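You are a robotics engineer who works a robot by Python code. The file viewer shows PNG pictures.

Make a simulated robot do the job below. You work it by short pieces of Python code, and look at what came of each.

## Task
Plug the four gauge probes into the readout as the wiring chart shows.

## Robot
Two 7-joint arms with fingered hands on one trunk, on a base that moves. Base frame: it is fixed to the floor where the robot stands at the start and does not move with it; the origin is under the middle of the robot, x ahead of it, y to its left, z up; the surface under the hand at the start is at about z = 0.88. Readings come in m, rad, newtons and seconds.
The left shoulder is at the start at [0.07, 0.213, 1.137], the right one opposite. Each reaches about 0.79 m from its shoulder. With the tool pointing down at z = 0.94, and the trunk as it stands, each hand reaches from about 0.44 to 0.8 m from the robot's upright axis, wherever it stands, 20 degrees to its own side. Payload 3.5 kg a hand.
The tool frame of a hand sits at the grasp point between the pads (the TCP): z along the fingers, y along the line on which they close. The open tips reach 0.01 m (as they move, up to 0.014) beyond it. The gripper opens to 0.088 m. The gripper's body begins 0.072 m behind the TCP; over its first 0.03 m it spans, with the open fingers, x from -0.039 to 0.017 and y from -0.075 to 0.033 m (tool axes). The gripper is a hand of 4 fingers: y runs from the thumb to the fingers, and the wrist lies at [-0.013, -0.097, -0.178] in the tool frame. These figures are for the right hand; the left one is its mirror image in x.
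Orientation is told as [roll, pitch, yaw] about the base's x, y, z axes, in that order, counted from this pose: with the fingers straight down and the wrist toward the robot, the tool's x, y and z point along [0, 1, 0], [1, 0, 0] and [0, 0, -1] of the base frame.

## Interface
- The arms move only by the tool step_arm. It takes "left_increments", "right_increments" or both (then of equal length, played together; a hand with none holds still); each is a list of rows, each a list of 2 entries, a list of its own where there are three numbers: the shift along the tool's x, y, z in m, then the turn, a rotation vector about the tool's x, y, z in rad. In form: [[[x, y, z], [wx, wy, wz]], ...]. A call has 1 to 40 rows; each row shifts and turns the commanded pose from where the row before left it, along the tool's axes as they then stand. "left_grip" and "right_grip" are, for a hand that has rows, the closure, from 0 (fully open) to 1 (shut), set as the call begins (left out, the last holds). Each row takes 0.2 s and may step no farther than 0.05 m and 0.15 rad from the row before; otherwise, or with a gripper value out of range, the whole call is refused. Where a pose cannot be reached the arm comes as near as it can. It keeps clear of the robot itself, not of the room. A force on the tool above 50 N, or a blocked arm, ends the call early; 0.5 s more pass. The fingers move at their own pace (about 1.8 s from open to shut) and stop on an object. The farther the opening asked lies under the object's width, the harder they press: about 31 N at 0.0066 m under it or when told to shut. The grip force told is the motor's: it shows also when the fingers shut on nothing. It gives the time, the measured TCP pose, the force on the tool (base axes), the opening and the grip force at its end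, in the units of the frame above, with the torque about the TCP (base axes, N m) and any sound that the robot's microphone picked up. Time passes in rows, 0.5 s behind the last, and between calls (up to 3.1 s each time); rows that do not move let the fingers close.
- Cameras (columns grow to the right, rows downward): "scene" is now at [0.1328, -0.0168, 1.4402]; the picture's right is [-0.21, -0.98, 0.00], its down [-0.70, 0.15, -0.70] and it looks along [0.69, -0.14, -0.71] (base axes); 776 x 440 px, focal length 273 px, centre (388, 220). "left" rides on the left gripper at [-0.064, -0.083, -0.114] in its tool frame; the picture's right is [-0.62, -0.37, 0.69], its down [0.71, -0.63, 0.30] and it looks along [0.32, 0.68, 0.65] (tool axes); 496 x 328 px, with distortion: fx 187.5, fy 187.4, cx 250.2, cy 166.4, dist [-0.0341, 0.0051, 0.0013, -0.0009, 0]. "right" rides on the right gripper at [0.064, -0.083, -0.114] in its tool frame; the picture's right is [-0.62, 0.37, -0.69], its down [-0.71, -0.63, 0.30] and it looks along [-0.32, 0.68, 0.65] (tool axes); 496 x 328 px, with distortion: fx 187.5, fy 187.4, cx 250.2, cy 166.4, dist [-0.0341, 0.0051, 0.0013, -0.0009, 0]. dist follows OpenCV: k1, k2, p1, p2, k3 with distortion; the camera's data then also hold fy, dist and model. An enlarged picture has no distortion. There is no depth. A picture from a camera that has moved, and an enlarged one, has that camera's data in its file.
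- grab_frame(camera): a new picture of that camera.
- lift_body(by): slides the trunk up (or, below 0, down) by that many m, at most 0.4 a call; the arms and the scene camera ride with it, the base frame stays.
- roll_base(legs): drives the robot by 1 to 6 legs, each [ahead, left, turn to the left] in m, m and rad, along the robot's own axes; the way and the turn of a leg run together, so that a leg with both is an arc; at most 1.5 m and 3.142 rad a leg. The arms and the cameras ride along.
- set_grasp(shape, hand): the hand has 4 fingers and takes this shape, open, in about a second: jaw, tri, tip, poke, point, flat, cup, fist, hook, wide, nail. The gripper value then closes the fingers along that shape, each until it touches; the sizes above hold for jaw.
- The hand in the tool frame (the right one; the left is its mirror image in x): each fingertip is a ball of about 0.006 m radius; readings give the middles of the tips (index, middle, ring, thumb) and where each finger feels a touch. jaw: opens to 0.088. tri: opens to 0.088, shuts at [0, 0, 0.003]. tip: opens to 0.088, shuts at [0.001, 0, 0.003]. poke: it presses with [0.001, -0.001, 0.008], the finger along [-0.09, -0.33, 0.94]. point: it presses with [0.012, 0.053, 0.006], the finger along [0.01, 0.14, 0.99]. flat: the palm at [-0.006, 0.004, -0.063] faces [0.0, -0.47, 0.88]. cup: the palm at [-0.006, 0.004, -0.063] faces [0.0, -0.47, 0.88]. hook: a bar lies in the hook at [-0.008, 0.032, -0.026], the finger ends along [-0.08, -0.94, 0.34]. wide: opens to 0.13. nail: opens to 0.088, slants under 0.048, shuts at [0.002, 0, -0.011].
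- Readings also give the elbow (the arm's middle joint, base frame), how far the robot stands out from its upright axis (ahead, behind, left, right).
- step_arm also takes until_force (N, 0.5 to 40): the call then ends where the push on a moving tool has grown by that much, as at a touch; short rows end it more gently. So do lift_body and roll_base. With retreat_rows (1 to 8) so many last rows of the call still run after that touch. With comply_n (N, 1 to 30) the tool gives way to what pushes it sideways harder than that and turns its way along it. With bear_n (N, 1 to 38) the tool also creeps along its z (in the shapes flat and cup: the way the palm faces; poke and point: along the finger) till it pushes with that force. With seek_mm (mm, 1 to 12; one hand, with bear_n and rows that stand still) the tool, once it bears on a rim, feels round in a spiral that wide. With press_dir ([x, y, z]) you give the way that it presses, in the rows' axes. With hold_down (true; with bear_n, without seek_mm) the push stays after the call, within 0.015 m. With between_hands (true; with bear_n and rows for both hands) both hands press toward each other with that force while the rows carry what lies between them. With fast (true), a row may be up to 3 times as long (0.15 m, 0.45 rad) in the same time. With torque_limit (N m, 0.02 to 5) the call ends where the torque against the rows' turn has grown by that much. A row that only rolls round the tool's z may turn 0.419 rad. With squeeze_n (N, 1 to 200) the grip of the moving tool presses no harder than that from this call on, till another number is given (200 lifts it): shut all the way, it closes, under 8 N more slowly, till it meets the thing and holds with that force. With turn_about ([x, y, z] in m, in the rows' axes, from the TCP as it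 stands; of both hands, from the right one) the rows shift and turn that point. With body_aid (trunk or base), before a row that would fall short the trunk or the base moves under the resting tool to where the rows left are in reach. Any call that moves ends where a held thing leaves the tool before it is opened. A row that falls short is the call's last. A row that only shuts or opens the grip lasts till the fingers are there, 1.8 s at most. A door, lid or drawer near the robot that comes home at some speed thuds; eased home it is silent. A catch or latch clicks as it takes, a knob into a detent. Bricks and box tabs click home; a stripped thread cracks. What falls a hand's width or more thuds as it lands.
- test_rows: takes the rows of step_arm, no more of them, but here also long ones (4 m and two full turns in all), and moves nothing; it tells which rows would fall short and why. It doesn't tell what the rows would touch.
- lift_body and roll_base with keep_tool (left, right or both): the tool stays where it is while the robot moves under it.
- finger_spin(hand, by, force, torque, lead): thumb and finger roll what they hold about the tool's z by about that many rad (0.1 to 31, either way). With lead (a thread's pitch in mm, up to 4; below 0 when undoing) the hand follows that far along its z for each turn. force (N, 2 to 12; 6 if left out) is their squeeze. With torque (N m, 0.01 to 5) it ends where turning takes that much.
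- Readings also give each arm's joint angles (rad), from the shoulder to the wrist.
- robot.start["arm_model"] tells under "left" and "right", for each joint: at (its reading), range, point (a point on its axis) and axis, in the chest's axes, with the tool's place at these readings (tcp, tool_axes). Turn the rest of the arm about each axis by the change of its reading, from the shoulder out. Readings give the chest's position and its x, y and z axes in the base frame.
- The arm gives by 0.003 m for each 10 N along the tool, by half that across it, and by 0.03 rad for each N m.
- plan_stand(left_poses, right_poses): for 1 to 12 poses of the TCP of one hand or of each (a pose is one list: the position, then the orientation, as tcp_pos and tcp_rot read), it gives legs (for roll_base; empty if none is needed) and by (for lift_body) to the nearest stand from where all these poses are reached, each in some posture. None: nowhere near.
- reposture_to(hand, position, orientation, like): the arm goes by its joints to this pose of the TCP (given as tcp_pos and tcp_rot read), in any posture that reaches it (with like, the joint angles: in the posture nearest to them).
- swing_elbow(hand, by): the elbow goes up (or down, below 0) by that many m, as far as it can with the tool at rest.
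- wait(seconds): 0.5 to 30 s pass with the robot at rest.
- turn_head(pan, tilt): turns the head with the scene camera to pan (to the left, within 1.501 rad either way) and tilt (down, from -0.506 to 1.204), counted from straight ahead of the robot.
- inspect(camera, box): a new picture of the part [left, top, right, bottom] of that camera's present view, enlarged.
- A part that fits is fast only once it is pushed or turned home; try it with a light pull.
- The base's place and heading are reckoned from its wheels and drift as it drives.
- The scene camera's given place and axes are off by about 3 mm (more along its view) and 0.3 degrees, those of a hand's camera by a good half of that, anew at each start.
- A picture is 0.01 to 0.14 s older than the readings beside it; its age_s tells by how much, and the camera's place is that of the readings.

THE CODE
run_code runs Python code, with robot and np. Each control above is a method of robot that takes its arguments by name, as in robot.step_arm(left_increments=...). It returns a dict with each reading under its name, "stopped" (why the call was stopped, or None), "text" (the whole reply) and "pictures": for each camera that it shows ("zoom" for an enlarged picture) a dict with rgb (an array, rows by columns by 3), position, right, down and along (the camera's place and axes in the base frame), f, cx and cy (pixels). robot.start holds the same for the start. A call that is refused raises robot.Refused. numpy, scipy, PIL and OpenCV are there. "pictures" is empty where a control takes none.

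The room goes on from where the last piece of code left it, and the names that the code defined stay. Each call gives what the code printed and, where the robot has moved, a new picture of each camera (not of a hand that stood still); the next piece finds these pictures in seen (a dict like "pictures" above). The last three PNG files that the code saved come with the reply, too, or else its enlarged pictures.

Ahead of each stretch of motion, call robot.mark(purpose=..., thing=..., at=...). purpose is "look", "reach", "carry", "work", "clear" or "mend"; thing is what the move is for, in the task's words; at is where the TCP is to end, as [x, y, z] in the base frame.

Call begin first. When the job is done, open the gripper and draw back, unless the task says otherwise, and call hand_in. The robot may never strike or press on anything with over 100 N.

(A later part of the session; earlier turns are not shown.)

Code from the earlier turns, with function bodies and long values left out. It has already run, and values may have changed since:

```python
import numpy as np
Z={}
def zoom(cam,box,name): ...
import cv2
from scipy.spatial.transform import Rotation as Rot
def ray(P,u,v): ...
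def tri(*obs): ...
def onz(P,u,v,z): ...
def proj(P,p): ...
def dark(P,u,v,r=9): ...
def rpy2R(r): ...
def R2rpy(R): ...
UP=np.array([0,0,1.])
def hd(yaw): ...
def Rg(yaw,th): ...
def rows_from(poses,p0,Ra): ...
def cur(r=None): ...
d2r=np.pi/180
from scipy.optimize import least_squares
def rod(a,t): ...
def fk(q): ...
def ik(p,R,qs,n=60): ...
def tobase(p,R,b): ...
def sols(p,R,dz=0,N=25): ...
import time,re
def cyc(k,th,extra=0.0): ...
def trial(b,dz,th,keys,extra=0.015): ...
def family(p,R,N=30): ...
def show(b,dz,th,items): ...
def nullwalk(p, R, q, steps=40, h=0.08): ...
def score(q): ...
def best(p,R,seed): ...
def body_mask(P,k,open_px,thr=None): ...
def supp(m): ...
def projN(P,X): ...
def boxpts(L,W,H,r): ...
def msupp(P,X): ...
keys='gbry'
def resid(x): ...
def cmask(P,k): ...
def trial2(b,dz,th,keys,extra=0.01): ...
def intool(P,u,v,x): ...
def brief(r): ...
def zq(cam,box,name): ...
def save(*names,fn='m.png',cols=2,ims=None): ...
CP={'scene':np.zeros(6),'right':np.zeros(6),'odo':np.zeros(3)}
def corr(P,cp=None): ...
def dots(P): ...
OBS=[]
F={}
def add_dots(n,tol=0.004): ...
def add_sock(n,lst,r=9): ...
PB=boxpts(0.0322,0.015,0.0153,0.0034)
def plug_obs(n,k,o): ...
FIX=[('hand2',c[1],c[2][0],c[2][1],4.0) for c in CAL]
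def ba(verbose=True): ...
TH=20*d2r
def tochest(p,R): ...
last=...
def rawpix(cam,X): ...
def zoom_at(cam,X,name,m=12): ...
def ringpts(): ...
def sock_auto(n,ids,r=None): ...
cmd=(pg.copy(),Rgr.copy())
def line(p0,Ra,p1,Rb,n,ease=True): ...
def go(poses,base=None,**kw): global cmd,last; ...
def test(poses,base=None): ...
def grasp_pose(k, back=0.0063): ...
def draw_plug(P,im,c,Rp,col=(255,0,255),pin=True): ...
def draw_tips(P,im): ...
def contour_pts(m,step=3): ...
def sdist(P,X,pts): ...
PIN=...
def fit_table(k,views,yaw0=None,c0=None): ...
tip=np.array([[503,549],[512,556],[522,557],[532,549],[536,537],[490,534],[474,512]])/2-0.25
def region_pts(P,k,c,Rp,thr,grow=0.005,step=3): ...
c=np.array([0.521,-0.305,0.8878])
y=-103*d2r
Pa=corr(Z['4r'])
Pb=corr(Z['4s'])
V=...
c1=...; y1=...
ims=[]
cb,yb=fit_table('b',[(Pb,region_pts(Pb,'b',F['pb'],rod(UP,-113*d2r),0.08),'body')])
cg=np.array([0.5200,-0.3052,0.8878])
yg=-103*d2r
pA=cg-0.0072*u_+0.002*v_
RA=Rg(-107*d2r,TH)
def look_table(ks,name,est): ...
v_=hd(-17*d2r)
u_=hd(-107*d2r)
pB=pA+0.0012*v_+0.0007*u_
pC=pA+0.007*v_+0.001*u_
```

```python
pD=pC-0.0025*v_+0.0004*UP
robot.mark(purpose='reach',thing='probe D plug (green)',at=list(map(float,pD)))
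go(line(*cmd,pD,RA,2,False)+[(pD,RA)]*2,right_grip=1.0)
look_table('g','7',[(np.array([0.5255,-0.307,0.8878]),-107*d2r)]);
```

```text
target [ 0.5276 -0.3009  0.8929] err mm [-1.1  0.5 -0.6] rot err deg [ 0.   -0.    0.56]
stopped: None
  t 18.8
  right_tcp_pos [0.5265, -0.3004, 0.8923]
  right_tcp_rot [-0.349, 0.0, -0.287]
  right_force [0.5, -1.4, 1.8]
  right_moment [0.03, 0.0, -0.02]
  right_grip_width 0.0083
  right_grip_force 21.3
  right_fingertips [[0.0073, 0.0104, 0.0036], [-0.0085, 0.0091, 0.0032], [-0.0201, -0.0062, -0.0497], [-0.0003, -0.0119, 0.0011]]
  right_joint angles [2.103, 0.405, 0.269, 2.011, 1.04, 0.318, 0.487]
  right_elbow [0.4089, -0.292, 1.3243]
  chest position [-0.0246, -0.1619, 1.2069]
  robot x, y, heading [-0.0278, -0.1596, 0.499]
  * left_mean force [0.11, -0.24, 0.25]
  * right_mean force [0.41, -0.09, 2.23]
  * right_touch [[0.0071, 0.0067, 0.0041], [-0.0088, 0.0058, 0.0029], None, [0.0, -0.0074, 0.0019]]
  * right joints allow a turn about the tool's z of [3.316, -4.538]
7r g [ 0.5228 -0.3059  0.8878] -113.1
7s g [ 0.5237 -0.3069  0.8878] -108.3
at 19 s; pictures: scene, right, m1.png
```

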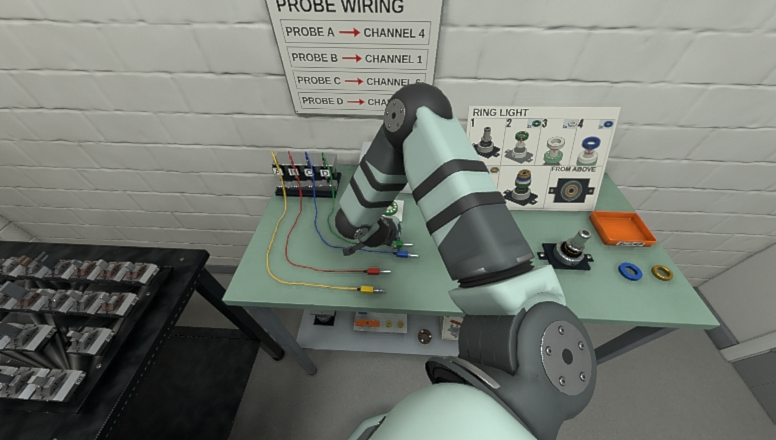

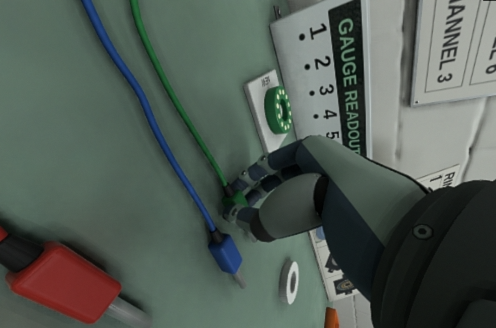

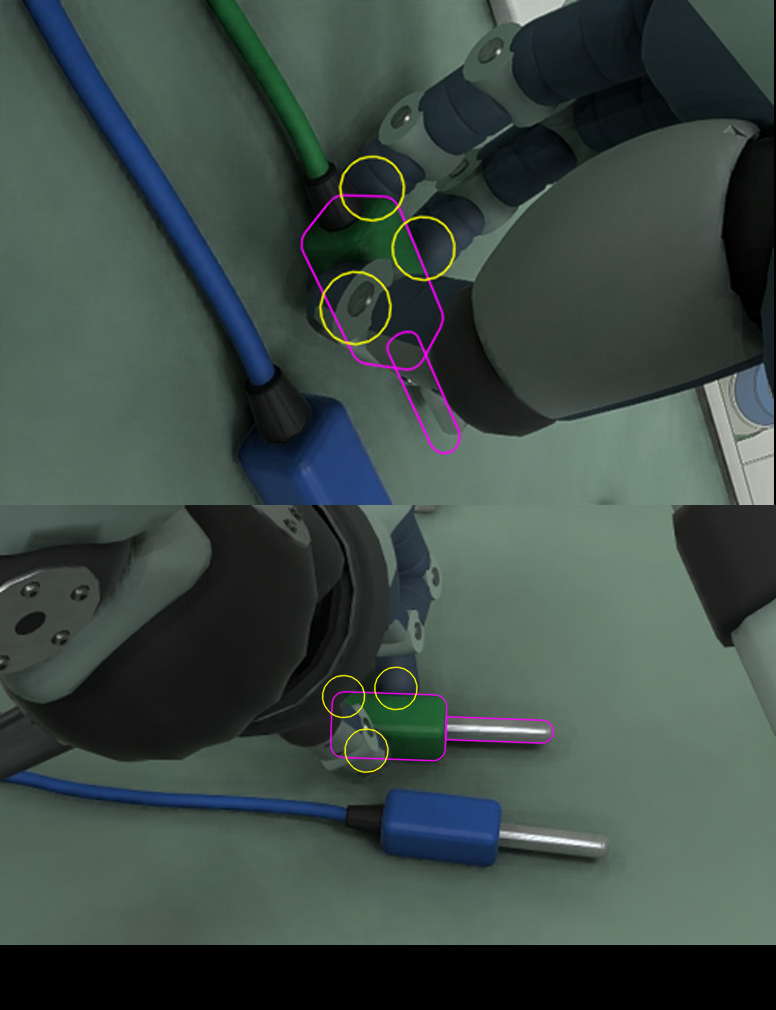

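```python
def path(way,n,ease=True):
    # way: list of (pos, yaw); a smooth curve through them, hand leaning TH
    Pn=np.array([w[0] for w in way]);Y=np.array([w[1] for w in way])
    d=np.r_[0,np.cumsum(np.sqrt((np.diff(Pn,axis=0)**2).sum(1)+(0.1*np.diff(Y))**2))];d/=d[-1]
    from scipy.interpolate import PchipInterpolator as PI
    cs=PI(d,np.c_[Pn,Y]);s=np.arange(1,n+1)/n
    if ease: s=0.5*s+0.5*(3*s**2-2*s**3)
    return [(v[:3],Rg(v[3],TH)) for v in cs(s)]
p,R=cur()
INH=(R.T@(np.array([0.5237,-0.3069,0.8878])-p),R.T@rod(UP,-108*d2r));print(INH[0])
NY=-18.9*d2r;NN=hd(NY);LL=hd(NY+np.pi/2)
SK={1:np.array([0.7585,-0.2846,0.922]),3:np.array([0.7339,-0.3565,0.922]),4:np.array([0.7216,-0.3925,0.922]),6:np.array([0.6969,-0.4645,0.922])}
mid=np.array([0.575,-0.312,0.95])
W=path([(pD,-107*d2r),(pD+0.025*UP,-106*d2r),(mid,-70*d2r)],8)
end=SK[3]-0.075*NN+0.012*UP
test(W+path([(mid,-70*d2r),(end,NY)],9))
robot.mark(purpose='carry',thing='probe D plug (green)',at=list(map(float,SK[3]-0.058*NN+0.004*UP)))
go(W)
def plug_now():
    p,R=cur();return p+R@INH[0],R@INH[1]
def look_hand(name,m=16):
    c,Rp=plug_now();X=[c-0.03*Rp[:,0],c+0.047*Rp[:,0]]
    zoom_at('right',X,name+'r',26);zoom_at('scene',X,name+'s',m);ims=[]
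    for n,fx in ((name+'r',2),(name+'s',1.28)):
        P=corr(Z[n]);im=P['rgb'].copy();draw_plug(P,im,c,Rp)
        ims+=[cv2.resize(P['rgb'],None,fx=fx,fy=fx,interpolation=cv2.INTER_CUBIC),cv2.resize(im,None,fx=fx,fy=fx,interpolation=cv2.INTER_CUBIC)]
    save(ims=ims,fn='m1.png')
look_hand('8')
```

```text
[-0.0051 -0.0008  0.0066]
every row is in reach
target [ 0.575 -0.312  0.95 ] err mm [ 0.7 -0.4  0.2] rot err deg [ 0.13 -0.01  0.23]
stopped: None
  t 21.1
  right_tcp_pos [0.5757, -0.3124, 0.9502]
  right_tcp_rot [-0.347, -0.001, 0.353]
  right_force [-0.3, -0.1, 0.0]
  right_moment [0.04, 0.02, 0.0]
  right_grip_width 0.0082
  right_grip_force 22.3
  right_fingertips [[0.007, 0.0104, 0.004], [-0.0072, 0.0099, 0.0029], [-0.0215, -0.0034, -0.0552], [-0.0004, -0.0111, 0.0018]]
  right_joint angles [2.499, 0.745, 0.024, 2.096, 0.56, 0.506, -0.611]
  right_elbow [0.3678, -0.4192, 1.3655]
  chest position [-0.025, -0.161, 1.207]
  robot x, y, heading [-0.0278, -0.1596, 0.499]
  * right_touch [[0.0068, 0.0074, 0.0029], [-0.0057, 0.0069, 0.0027], None, [0.0003, -0.0078, 0.0018]]
  * right joints allow a turn about the tool's z of [3.665, -3.84]
at 21 s; pictures: scene, right, m1.png
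```

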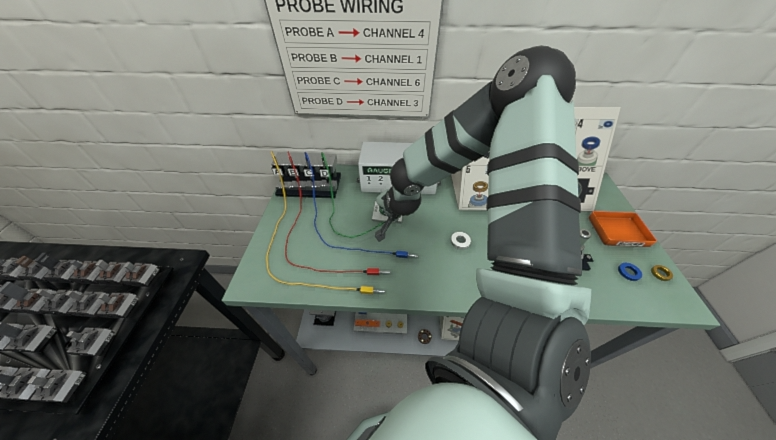

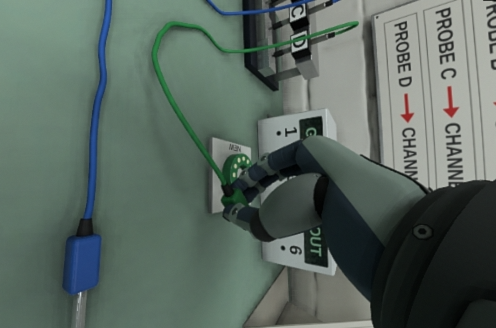

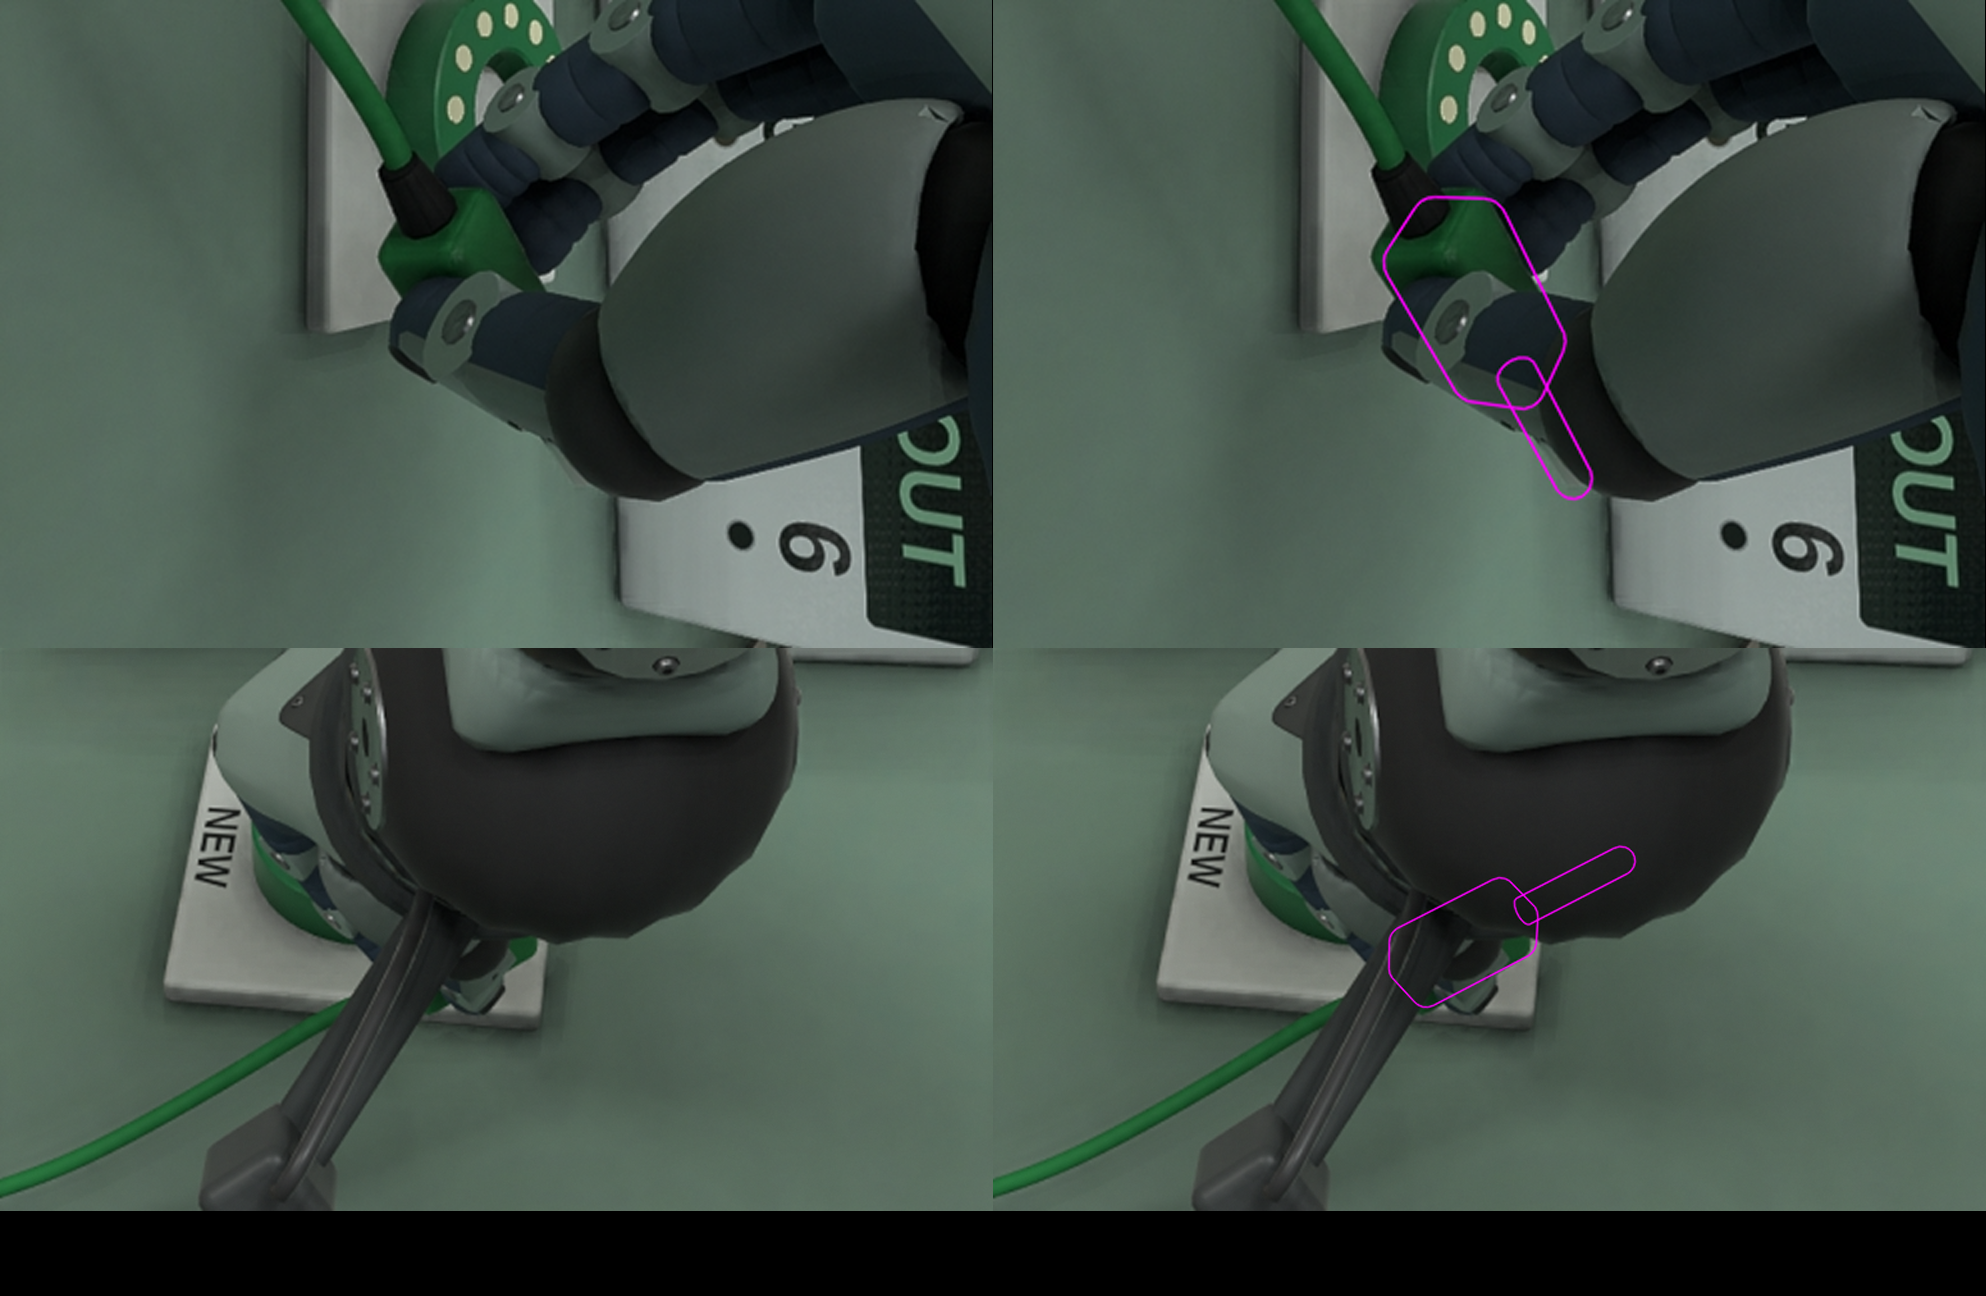

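```python
LT=0.0461
def tool_for(tip,Rp=None):
    Rp=rod(UP,NY) if Rp is None else Rp
    R=Rp@INH[1].T;return tip-LT*Rp[:,0]-R@INH[0],R
def blend_to(W,pe,Re):
    # let the path's orientation end at Re
    rv=Rot.from_matrix(Re@W[-1][1].T).as_rotvec();n=len(W)
    return [(p,Rot.from_rotvec(rv*(i+1)/n).as_matrix()@R) for i,(p,R) in enumerate(W)]
pe,Re=tool_for(SK[3]-0.015*NN)
W=blend_to(path([(mid,-70*d2r),(pe-0.025*NN+0.012*UP,NY-8*d2r),(pe,NY)],10),pe,Re)
test(W+[(pe+0.046*NN,Re)])
go(W)
look_hand('9')
```

```text
every row is in reach
target [ 0.6696 -0.3338  0.9265] err mm [ 1.  -1.2 -0.5] rot err deg [-0.25 -0.04  0.05]
stopped: None
  t 23.5
  right_tcp_pos [0.6706, -0.335, 0.926]
  right_tcp_rot [-0.351, 0.004, 1.269]
  right_force [-0.4, -0.2, -0.4]
  right_moment [0.0, 0.0, 0.0]
  right_grip_width 0.009
  right_grip_force 21.4
  right_fingertips [[0.0061, 0.0096, 0.0042], [-0.0069, 0.01, 0.0024], [-0.0215, -0.0034, -0.0552], [0.0011, -0.0112, 0.0018]]
  right_joint angles [2.297, 0.979, -0.066, 1.45, -0.169, -0.319, -1.756]
  right_elbow [0.3769, -0.4638, 1.2925]
  chest position [-0.0247, -0.1612, 1.2067]
  robot x, y, heading [-0.0278, -0.1596, 0.499]
  * right_touch [[0.0073, 0.0068, 0.0033], [-0.0077, 0.0073, 0.0025], None, [0.0007, -0.0084, 0.0015]]
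  * right joints allow a turn about the tool's z of [3.316, -3.142]
at 23 s; pictures: scene, right, m1.png
```

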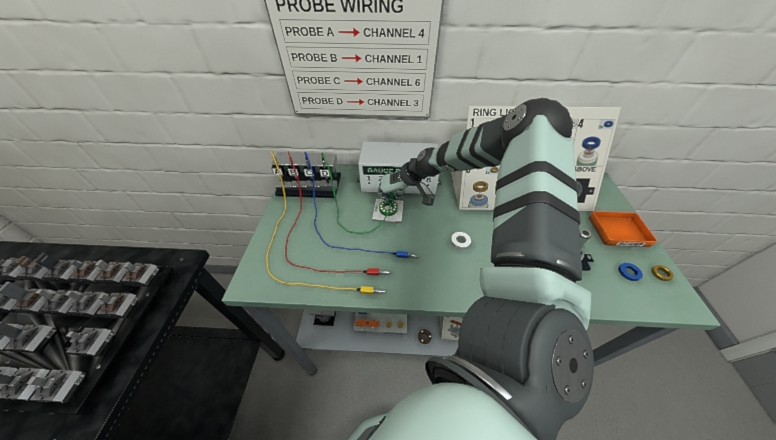

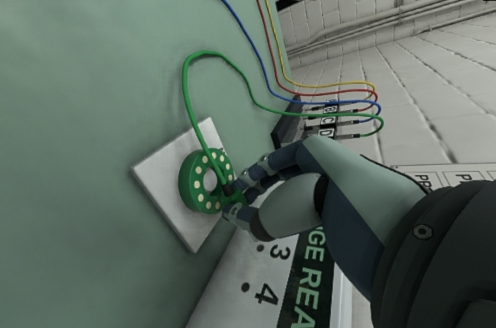

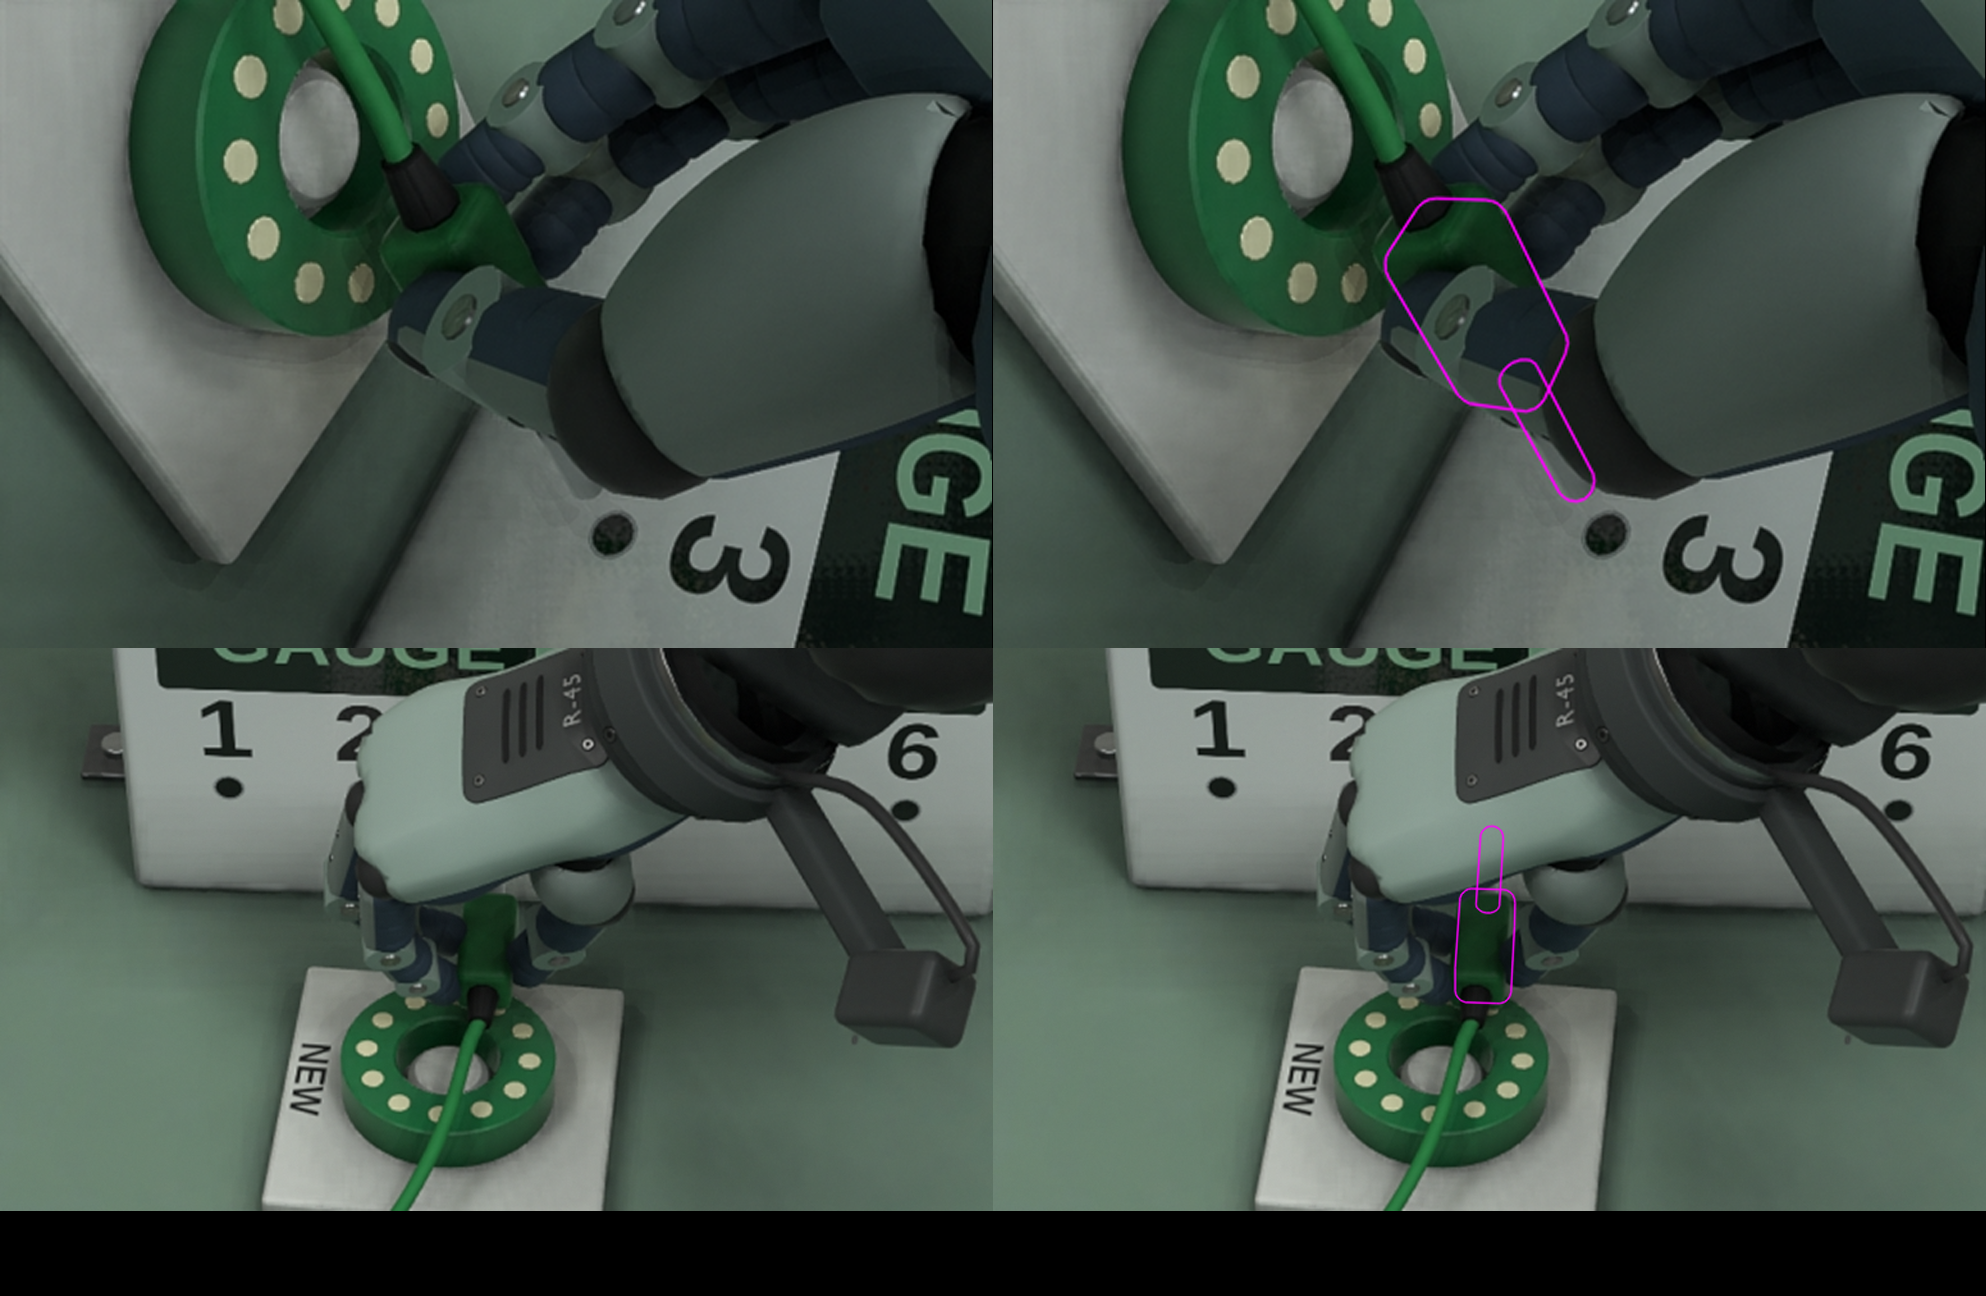

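```python
c,Rp=plug_now()
zoom_at('right',[c+0.046*Rp[:,0],SK[3]],'9pin',16);zoom_at('right',[c-0.026*Rp[:,0],c-0.005*Rp[:,0]],'9rear',18);zoom_at('scene',[c-0.026*Rp[:,0],c+0.016*Rp[:,0]],'9body',7)
zoom_at('right',[SK[3],SK[4]],'9rs',16)
def enh(im,lo=None,hi=None):
    im=im.astype(float);lo=np.percentile(im,1) if lo is None else lo;hi=np.percentile(im,99.5) if hi is None else hi
    return (np.clip((im-lo)/(hi-lo),0,1)**0.8*255).astype(np.uint8)
def big(im,fx=2): return cv2.resize(im,None,fx=fx,fy=fx,interpolation=cv2.INTER_CUBIC)
save(ims=[big(enh(Z['9pin']['rgb']))],fn='m1.png');save(ims=[big(enh(Z['9rear']['rgb']))],fn='m2.png');save(ims=[big(enh(Z['9body']['rgb']))],fn='m3.png')
```

```text
at 23 s; pictures: m1.png, m2.png, m3.png
```

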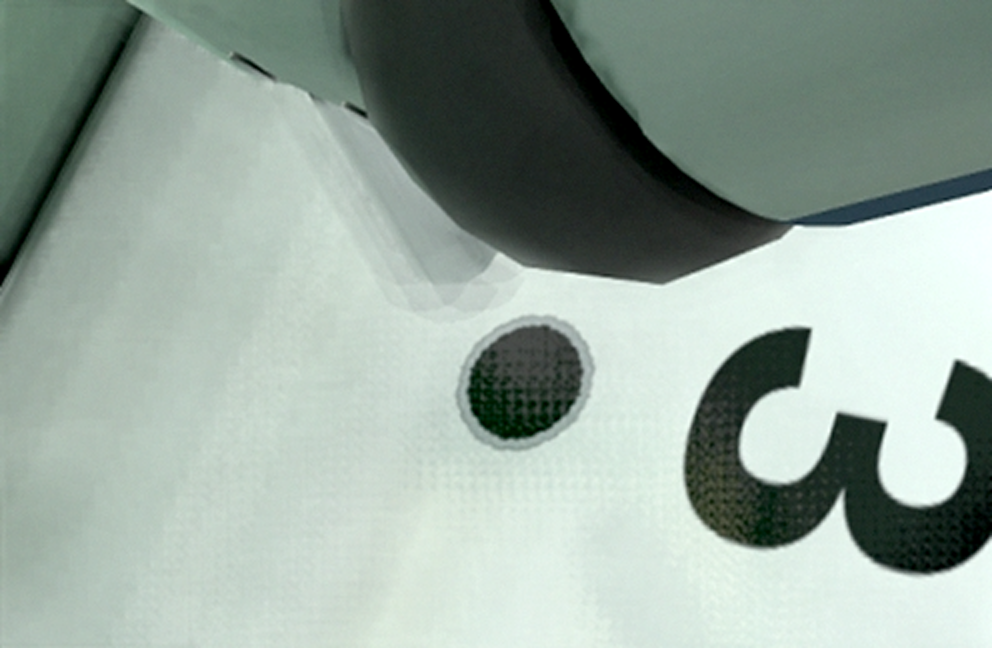

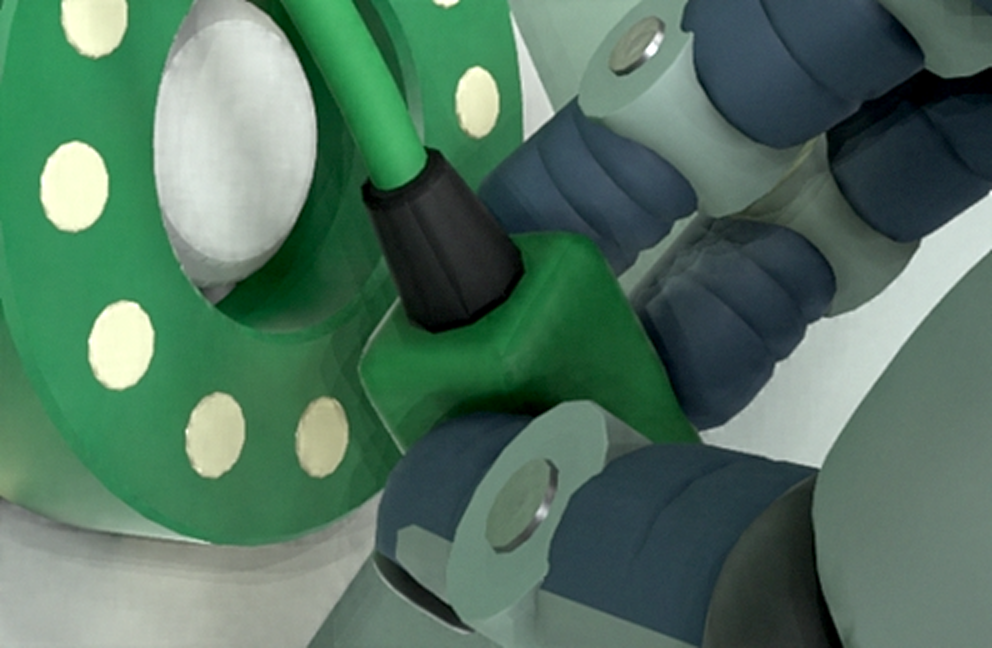

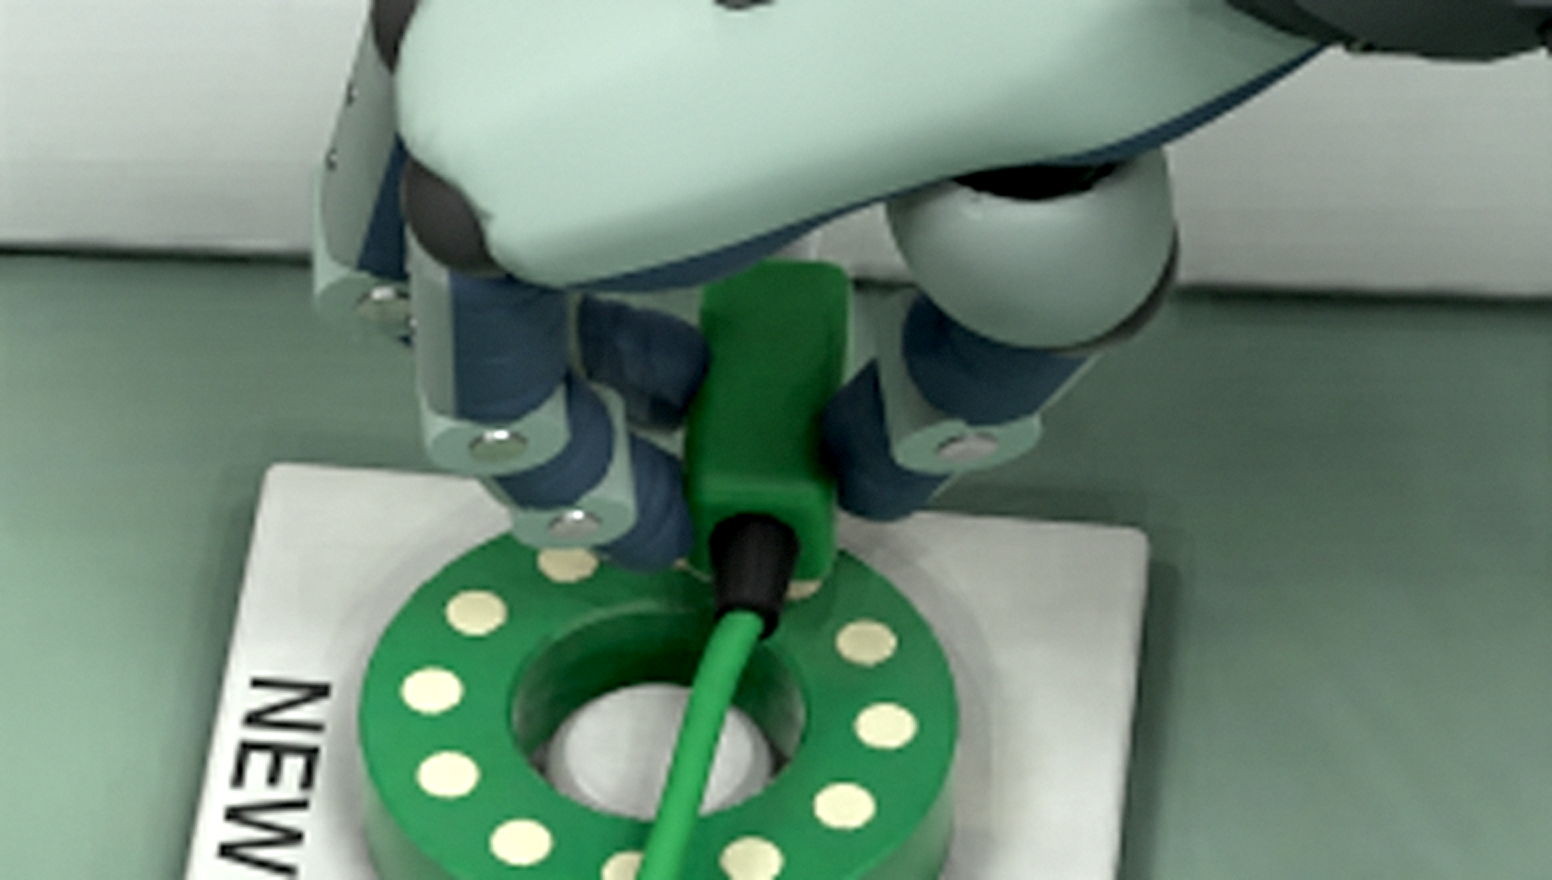

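```python
def stop_of(n):
    m=re.match(r'(\d+)',n);return (m.group(1) if m else '0')+Z[n]['cam'][0]
SP={}
def corr(P,cp=None,sp=None,stop=None):
    cp=cp or CP;sp=SP if sp is None else sp
    if stop is None:
        stop=next((stop_of(n) for n in Z if Z[n] is P),None)
    e=cp[P['cam']]+sp.get(stop,0)
    if '_A' not in P:
        A=np.c_[P['right'],P['down'],P['along']];U,_,Vt=np.linalg.svd(A);P['_A']=U@Vt
    A=P['_A'];pos=P['position']+A@e[:3];t_=np.linalg.norm(e[3:])
    if t_>0: A=A@rod(e[3:]/t_,t_)
    if P.get('st0'):
        o=cp['odo'];Rz=rod(UP,o[2]);pos=Rz@pos+np.array([o[0],o[1],0]);A=Rz@A
    Q=dict(P);Q.update(position=pos,right=A[:,0],down=A[:,1],along=A[:,2]);return Q
def ba(verbose=True):
    names=sorted(F);views=sorted(set(o[0] for o in OBS));stops=sorted(set(stop_of(n) for n in views));so={n:stop_of(n) for n in views};nf=len(names)
    VI={n:(np.array([names.index(o[1]) for o in OBS if o[0]==n]),np.array([o[2:4] for o in OBS if o[0]==n]),np.array([o[4] for o in OBS if o[0]==n])) for n in views}
    si=[names.index('s%d'%i) for i in range(1,7)];pi_=[names.index('p'+k) for k in keys];di=[i for i,k in enumerate(names) if k[0]=='d']
    def unpack(x): return {'scene':x[:6],'right':x[6:12],'odo':x[12:15]},x[15:15+3*nf].reshape(-1,3),dict(zip(stops,x[15+3*nf:].reshape(-1,6)))
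    def rs(x):
        cp,X,sp=unpack(x);out=[]
        for n in views:
            i,uv,s=VI[n];out.append(((projN(corr(Z[n],cp,sp,so[n]),X[i])-uv)/s[:,None]).ravel())
        cp2=dict(cp);cp2['odo']=np.zeros(3)
        for n,XX,u,v,s in FIX: out.append((proj(corr(Z[n],cp2,{},'x'),XX)-(u,v))/s)
        out+=[x[:3]/0.003,x[3:6]/0.005,x[6:9]/0.0017,x[9:12]/0.003,x[12:15]/0.01]
        S=X[si];out+=[np.diff(S,2,axis=0).ravel()/0.0001,np.diff(S[:,2])/0.00005,(X[pi_,2]-0.8877)/0.0006,(X[di,2]-X[di,2].mean())/0.0002]
        out.append((x[15+3*nf:].reshape(-1,6)/[.0004,.0004,.0004,.0017,.0017,.0017]).ravel())
        return np.concatenate(out)
    x0=np.concatenate([CP['scene'],CP['right'],CP['odo']]+[F[k] for k in names]+[SP.get(s,np.zeros(6)) for s in stops])
    f=least_squares(rs,x0,x_scale=0.001,loss='soft_l1',f_scale=1.5)
    cp,X,sp=unpack(f.x);CP.update({k:v.copy() for k,v in cp.items()});F.update({k:X[i].copy() for i,k in enumerate(names)});SP.update({k:v.copy() for k,v in sp.items()})
    if verbose:
        for k in CP: print(k,CP[k])
        for k in names:
            if k[0]!='d': print(k,F[k])
        print('ring',X[di].mean(0));print({k:(v*1000).round(1).tolist() for k,v in SP.items()})
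        j=0;o={}
        for n in views: m=2*len(VI[n][0]);o[n]=round(float(np.sqrt((f.fun[j:j+m]**2).mean())),2);j+=m
        print(o)
def dots(P):
    im=cv2.GaussianBlur(P['rgb'],(0,0),0.6).astype(float);g=cmask(P,'g');out=[]
    m2=((im[...,0]>105)&(im[...,0]-im[...,2]>8)).astype(np.uint8)
    n,l,st,ce=cv2.connectedComponentsWithStats(m2);H,W=m2.shape
    for i in range(1,n):
        x,y,w,h,a=st[i]
        if 8<a<3000 and x>0 and y>0 and x+w<W and y+h<H and a>0.68*w*h:
            mm=(l==i).astype(np.uint8);ringm=(cv2.dilate(mm,np.ones((9,9)))>0)&(cv2.dilate(mm,np.ones((5,5)))==0)
            if (g[ringm]>0.09).mean()>0.7: out.append((*ce[i],a))
    return np.array(out)
def add_dots2(n,tol=0.003):
    P=corr(Z[n]);D=dots(Z[n]);names=[k for k in F if k[0]=='d'];X=np.array([F[k] for k in names]);cnt=[]
    for d in D:
        y=onz(P,d[0],d[1],X[:,2].mean());dd=np.linalg.norm(X-y,axis=1);j=dd.argmin()
        if dd[j]<tol and d[2]>0.55*np.median(D[:,2]): OBS.append((n,names[j],d[0],d[1],0.0008*P['f']));cnt.append(round(dd[j]*1000,1))
    print(n,len(D),cnt)
ba(False)
OBS.append(('9pin','s3',526/2-.25,382/2-.25,0.0007*Z['9pin']['f']))
sock_auto('9rs',[4]);sock_auto('9s',[1,6]);sock_auto('8r',[6])
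for n in ['3r_ring','8r','9r','9body']: add_dots2(n)
ba()
```

```text
9rs 4 [213.7 250.6] 211.3 249.9 1174
9s 1 [178.4 108.6] 178.4 108.7 266
9s 6 [706.2 127.3] 701.6 131.1 545
8r 6 [371.8 269.4] 369.8 267.3 135
3r_ring 12 [np.float64(0.2), np.float64(0.3), np.float64(0.2), np.float64(0.3), np.float64(0.1), np.float64(0.3), np.float64(0.2), np.float64(0.3), np.float64(0.1), np.float64(0.3), np.float64(0.2), np.float64(0.2)]
8r 5 [np.float64(1.3), np.float64(1.2), np.float64(1.5), np.float64(1.2), np.float64(1.3)]
9r 6 [np.float64(1.2), np.float64(1.1), np.float64(1.1), np.float64(1.1), np.float64(1.2)]
9body 7 [np.float64(0.3), np.float64(0.4), np.float64(0.3), np.float64(0.3), np.float64(0.3), np.float64(0.3), np.float64(0.3)]
scene [ 0.0004 -0.0026 -0.0022  0.0002 -0.0017 -0.0014]
right [-0.0003 -0.0005  0.0001 -0.0016 -0.0002 -0.0014]
odo [ 0.001   0.0043 -0.0003]
pb [ 0.4882 -0.3114  0.8878]
pg [ 0.5244 -0.3078  0.8877]
pr [ 0.457  -0.2231  0.8878]
py [ 0.4106 -0.1963  0.8876]
s1 [ 0.7578 -0.2857  0.9219]
s2 [ 0.7456 -0.3215  0.9219]
s3 [ 0.7333 -0.3573  0.9219]
s4 [ 0.721  -0.3931  0.9219]
s5 [ 0.7087 -0.4289  0.9219]
s6 [ 0.6964 -0.4647  0.9219]
ring [ 0.659  -0.3215  0.9022]
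{'0r': [-0.0, -0.1, -0.1, 0.4, -0.5, 0.5], '0s': [0.1, 0.0, 0.1, -0.7, 0.4, 0.4], '1r': [-0.1, 0.1, -0.0, -0.5, -0.7, -0.3], '1s': [-0.0, 0.0, -0.0, -0.1, -0.1, 0.1], '2r': [0.0, -0.4, -0.1, 1.2, 0.1, 0.4], '2s': [-0.0, 0.0, 0.0, -0.3, -0.4, 0.0], '3r': [-0.2, 0.2, 0.4, -0.2, -0.4, -1.2], '8r': [0.1, 0.1, -0.3, -1.6, 1.3, -0.7], '9r': [0.1, -0.0, 0.1, 0.2, 0.3, 0.9], '9s': [-0.0, 0.0, -0.1, 0.2, 0.0, -0.1]}
{'1r_box': 0.36, '1r_gb': 0.36, '1r_ring': 0.08, '1r_yr': 0.24, '1s_pl': 0.13, '1s_ring': 0.07, '2r_gb': 0.2, '2r_ring': 0.12, '2r_s': 0.22, '2s_s': 0.13, '3r_gb': 0.33, '3r_ring': 0.11, '3r_s': 0.2, '8r': 0.24, '9body': 0.25, '9pin': 0.27, '9r': 0.14, '9rs': 0.25, '9s': 1.5, 'b': 0.33, 'c': 0.15, 'gbs': 0.13, 'r1': 0.18, 'r2': 0.23, 'r3': 0.12, 'ring': 0.09, 'yr': 0.27, 'ys': 0.14}
at 23 s; pictures: none, as the robot has not moved
```

```python
OBS[:]=[o for o in OBS if not(o[0]=='9s' and o[1]=='s6')];ba(False)
for i in (1,3,4,6): SK[i]=F['s%d'%i].copy()
dd=F['s1']-F['s6'];NY=np.arctan2(dd[1],dd[0])-np.pi/2;NN=hd(NY);LL=hd(NY+np.pi/2);print(NY/d2r,SK)
an=np.arange(40)*np.pi/20
def circ(x,r): return np.c_[np.full(40,x),r*np.cos(an),r*np.sin(an)]
BOOT=np.r_[circ(-0.0161,0.0043),circ(-0.0262,0.0031)]
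PARTS={'body':PB,'pin':PIN,'boot':BOOT}
def fit6(views,c0,R0_,show=True):
    def pose(x): return c0+R0_@x[:3],R0_@Rot.from_rotvec(x[3:6]).as_matrix()
    def rs(x):
        c,Rp=pose(x);out=[]
        for P,pts,part,sig in views:
            X=PARTS[part]
            if part=='body': X=X*[1,1+x[6],1+x[7]]
            out.append(sdist(P,X@Rp.T+c,pts)*np.linalg.norm(c0-P['position'])/P['f']/sig)
        out+=[x[:3]/0.003,x[3:6]/0.06,x[6:]/0.03]
        return np.concatenate(out)
    f=least_squares(rs,np.zeros(8),x_scale=[.001]*3+[.02]*3+[.02]*2,loss='soft_l1')
    c,Rp=pose(f.x);C=np.linalg.inv(f.jac.T@f.jac)
    J=np.zeros((2,8));J[0,1]=1;J[0,5]=LT;J[1,2]=1;J[1,4]=-LT
    print('x',f.x,'rms',np.sqrt((f.fun**2).mean()).round(2),'tip sd mm',np.sqrt(np.diag(J@C@J.T))*1000)
    if show:
        ims={}
        for P,pts,part,sig in views:
            im=ims.setdefault(id(P),enh(P['rgb']))
            for X in PARTS.values(): cv2.polylines(im,[cv2.convexHull((projN(P,X@Rp.T+c)*16).astype(np.int32))],True,(255,0,255),1,cv2.LINE_AA,4)
            for a in pts: cv2.circle(im,(int(round(a[0])),int(round(a[1]))),1,(255,255,0),-1)
        save(ims=list(ims.values()),fn='m1.png')
    return c,Rp
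def h2(l): return np.array(l,float)/2-0.25
Pp,Pr,Ps=corr(Z['9pin']),corr(Z['9rear']),corr(Z['9body'])
V=[(Pp,h2([(318,110),(350,160),(385,215),(418,265),(440,282),(465,284),(488,268),(496,254)]),'pin',0.0003),
(Pr,h2([(398,298),(375,335),(360,368),(375,410),(402,452),(515,235),(550,231),(588,236),(607,258),(635,310),(660,365),(700,438)]),'body',0.0003),
(Pr,h2([(362,188),(385,255),(410,320),(440,150),(480,200),(520,252)]),'boot',0.0005),
(Ps,h2([(750,263),(800,262),(835,264),(850,280),(848,330),(843,385),(836,520),(833,570),(820,582),(704,285),(700,320),(688,440),(686,500),(690,560)]),'body',0.0004),
(Ps,h2([(710,530),(716,600),(798,540),(780,615)]),'boot',0.0005)]
c,Rp=fit6(V,*plug_now())
def report(c,Rp,s):
    tip=c+LT*Rp[:,0];d=tip-SK[s];print('tip: gap %.1f left %.1f up %.1f mm; yaw %.1f pitch(up) %.1f roll %.1f'%(-d@NN*1e3,d@LL*1e3,d[2]*1e3,np.arcsin(Rp[:,0]@LL)/d2r,np.arcsin(Rp[2,0])/d2r,np.arcsin(Rp[2,1])/d2r))
report(c,Rp,3);report(*plug_now(),3)
```

```text
-18.91586122031864 {1: array([ 0.7579, -0.2857,  0.9218]), 3: array([ 0.7334, -0.3573,  0.9218]), 4: array([ 0.7211, -0.3932,  0.9218]), 6: array([ 0.6965, -0.4648,  0.9218])}
x [-0.0012  0.0001 -0.0007  0.0049 -0.0566 -0.02   -0.0254 -0.0087] rms 0.65 tip sd mm [0.244  0.2992]
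tip: gap 14.8 left -0.7 up 1.7 mm; yaw -1.1 pitch(up) 3.4 roll 0.1
tip: gap 13.5 left 0.2 up -0.2 mm; yaw 0.1 pitch(up) 0.1 roll -0.2
at 23 s; pictures: m1.png
```

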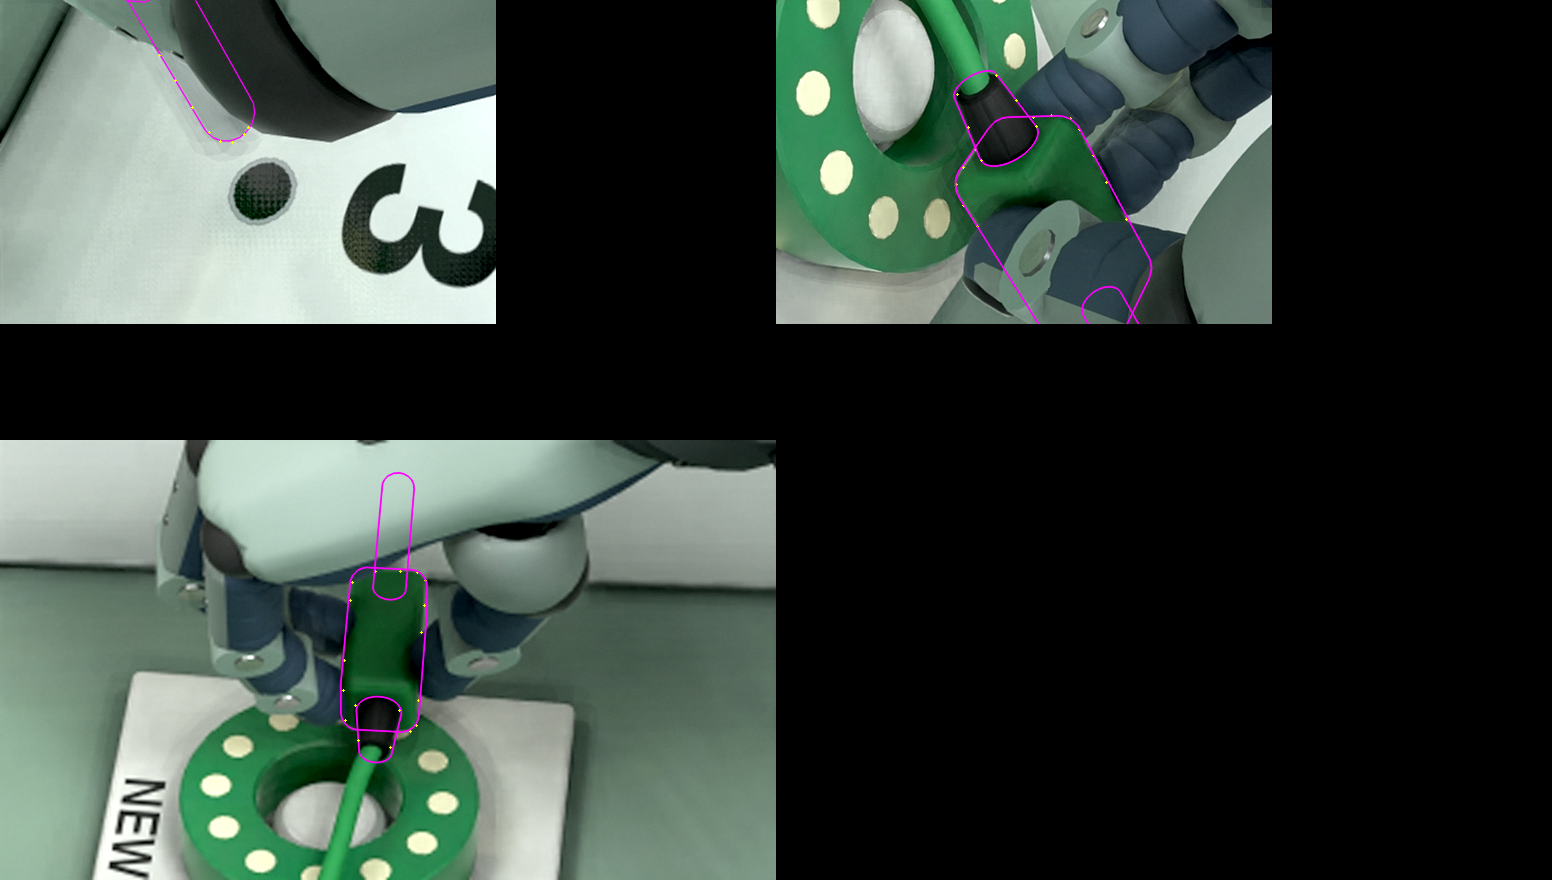

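```python
def aim(c,Rp,s,gap,keep_pitch=0.0,base=None):
    # commanded tool pose that puts the pin on the socket's axis, from the plug's measured pose
    a=Rp[:,0];b=NN*np.cos(keep_pitch)+UP*np.sin(keep_pitch);w=np.cross(a,b);D=Rot.from_rotvec(w).as_matrix()
    tip=c+LT*a;p,R=base or cmd
    return SK[s]-gap*NN+D@(p-tip),D@R
p,R=cur();INH=(R.T@(c-p),R.T@Rp);print(INH[0])
bs=((cmd[0]+p)/2,Rot.from_matrix([cmd[1],R]).mean().as_matrix())
pa,Ra=aim(c,Rp,3,0.005,0.7*d2r,bs)
robot.mark(purpose='work',thing='probe D plug (green) into channel 3',at=list(map(float,pa+0.035*NN)))
go(line(*cmd,pa,Ra,3,False)+line(pa,Ra,pa+0.017*NN,Ra,5,False),until_force=6)
report(*plug_now(),3)
look_hand('10')
```

```text
[-0.0037 -0.0007  0.0069]
target [ 0.6955 -0.3434  0.927 ] err mm [-0.9  1.6 -0.4] rot err deg [-0.08  0.24  0.38]
stopped: None
  t 25.6
  right_tcp_pos [0.6946, -0.3418, 0.9266]
  right_tcp_rot [-0.3, 0.003, 1.294]
  right_force [-4.1, 2.5, -0.7]
  right_moment [0.01, -0.01, 0.05]
  right_grip_width 0.0104
  right_grip_force 31.1
  right_fingertips [[0.003, 0.0098, 0.0029], [-0.0113, 0.0093, 0.0023], [-0.0215, -0.0034, -0.0552], [-0.0022, -0.0111, 0.0015]]
  right_joint angles [2.14, 0.962, 0.04, 1.225, -0.209, -0.506, -1.689]
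  right_elbow [0.3899, -0.4518, 1.2752]
  chest position [-0.0251, -0.1623, 1.2068]
  robot x, y, heading [-0.0279, -0.1596, 0.499]
  * right_touch [[0.003, 0.0084, 0.0026], [-0.0113, 0.0053, 0.0025], None, [-0.0009, -0.0082, 0.0019]]
  * right joints allow a turn about the tool's z of [2.967, -1.047]
tip: gap -10.0 left 2.0 up -0.3 mm; yaw 0.4 pitch(up) 0.4 roll 0.0
at 26 s; pictures: scene, right, m1.png
```

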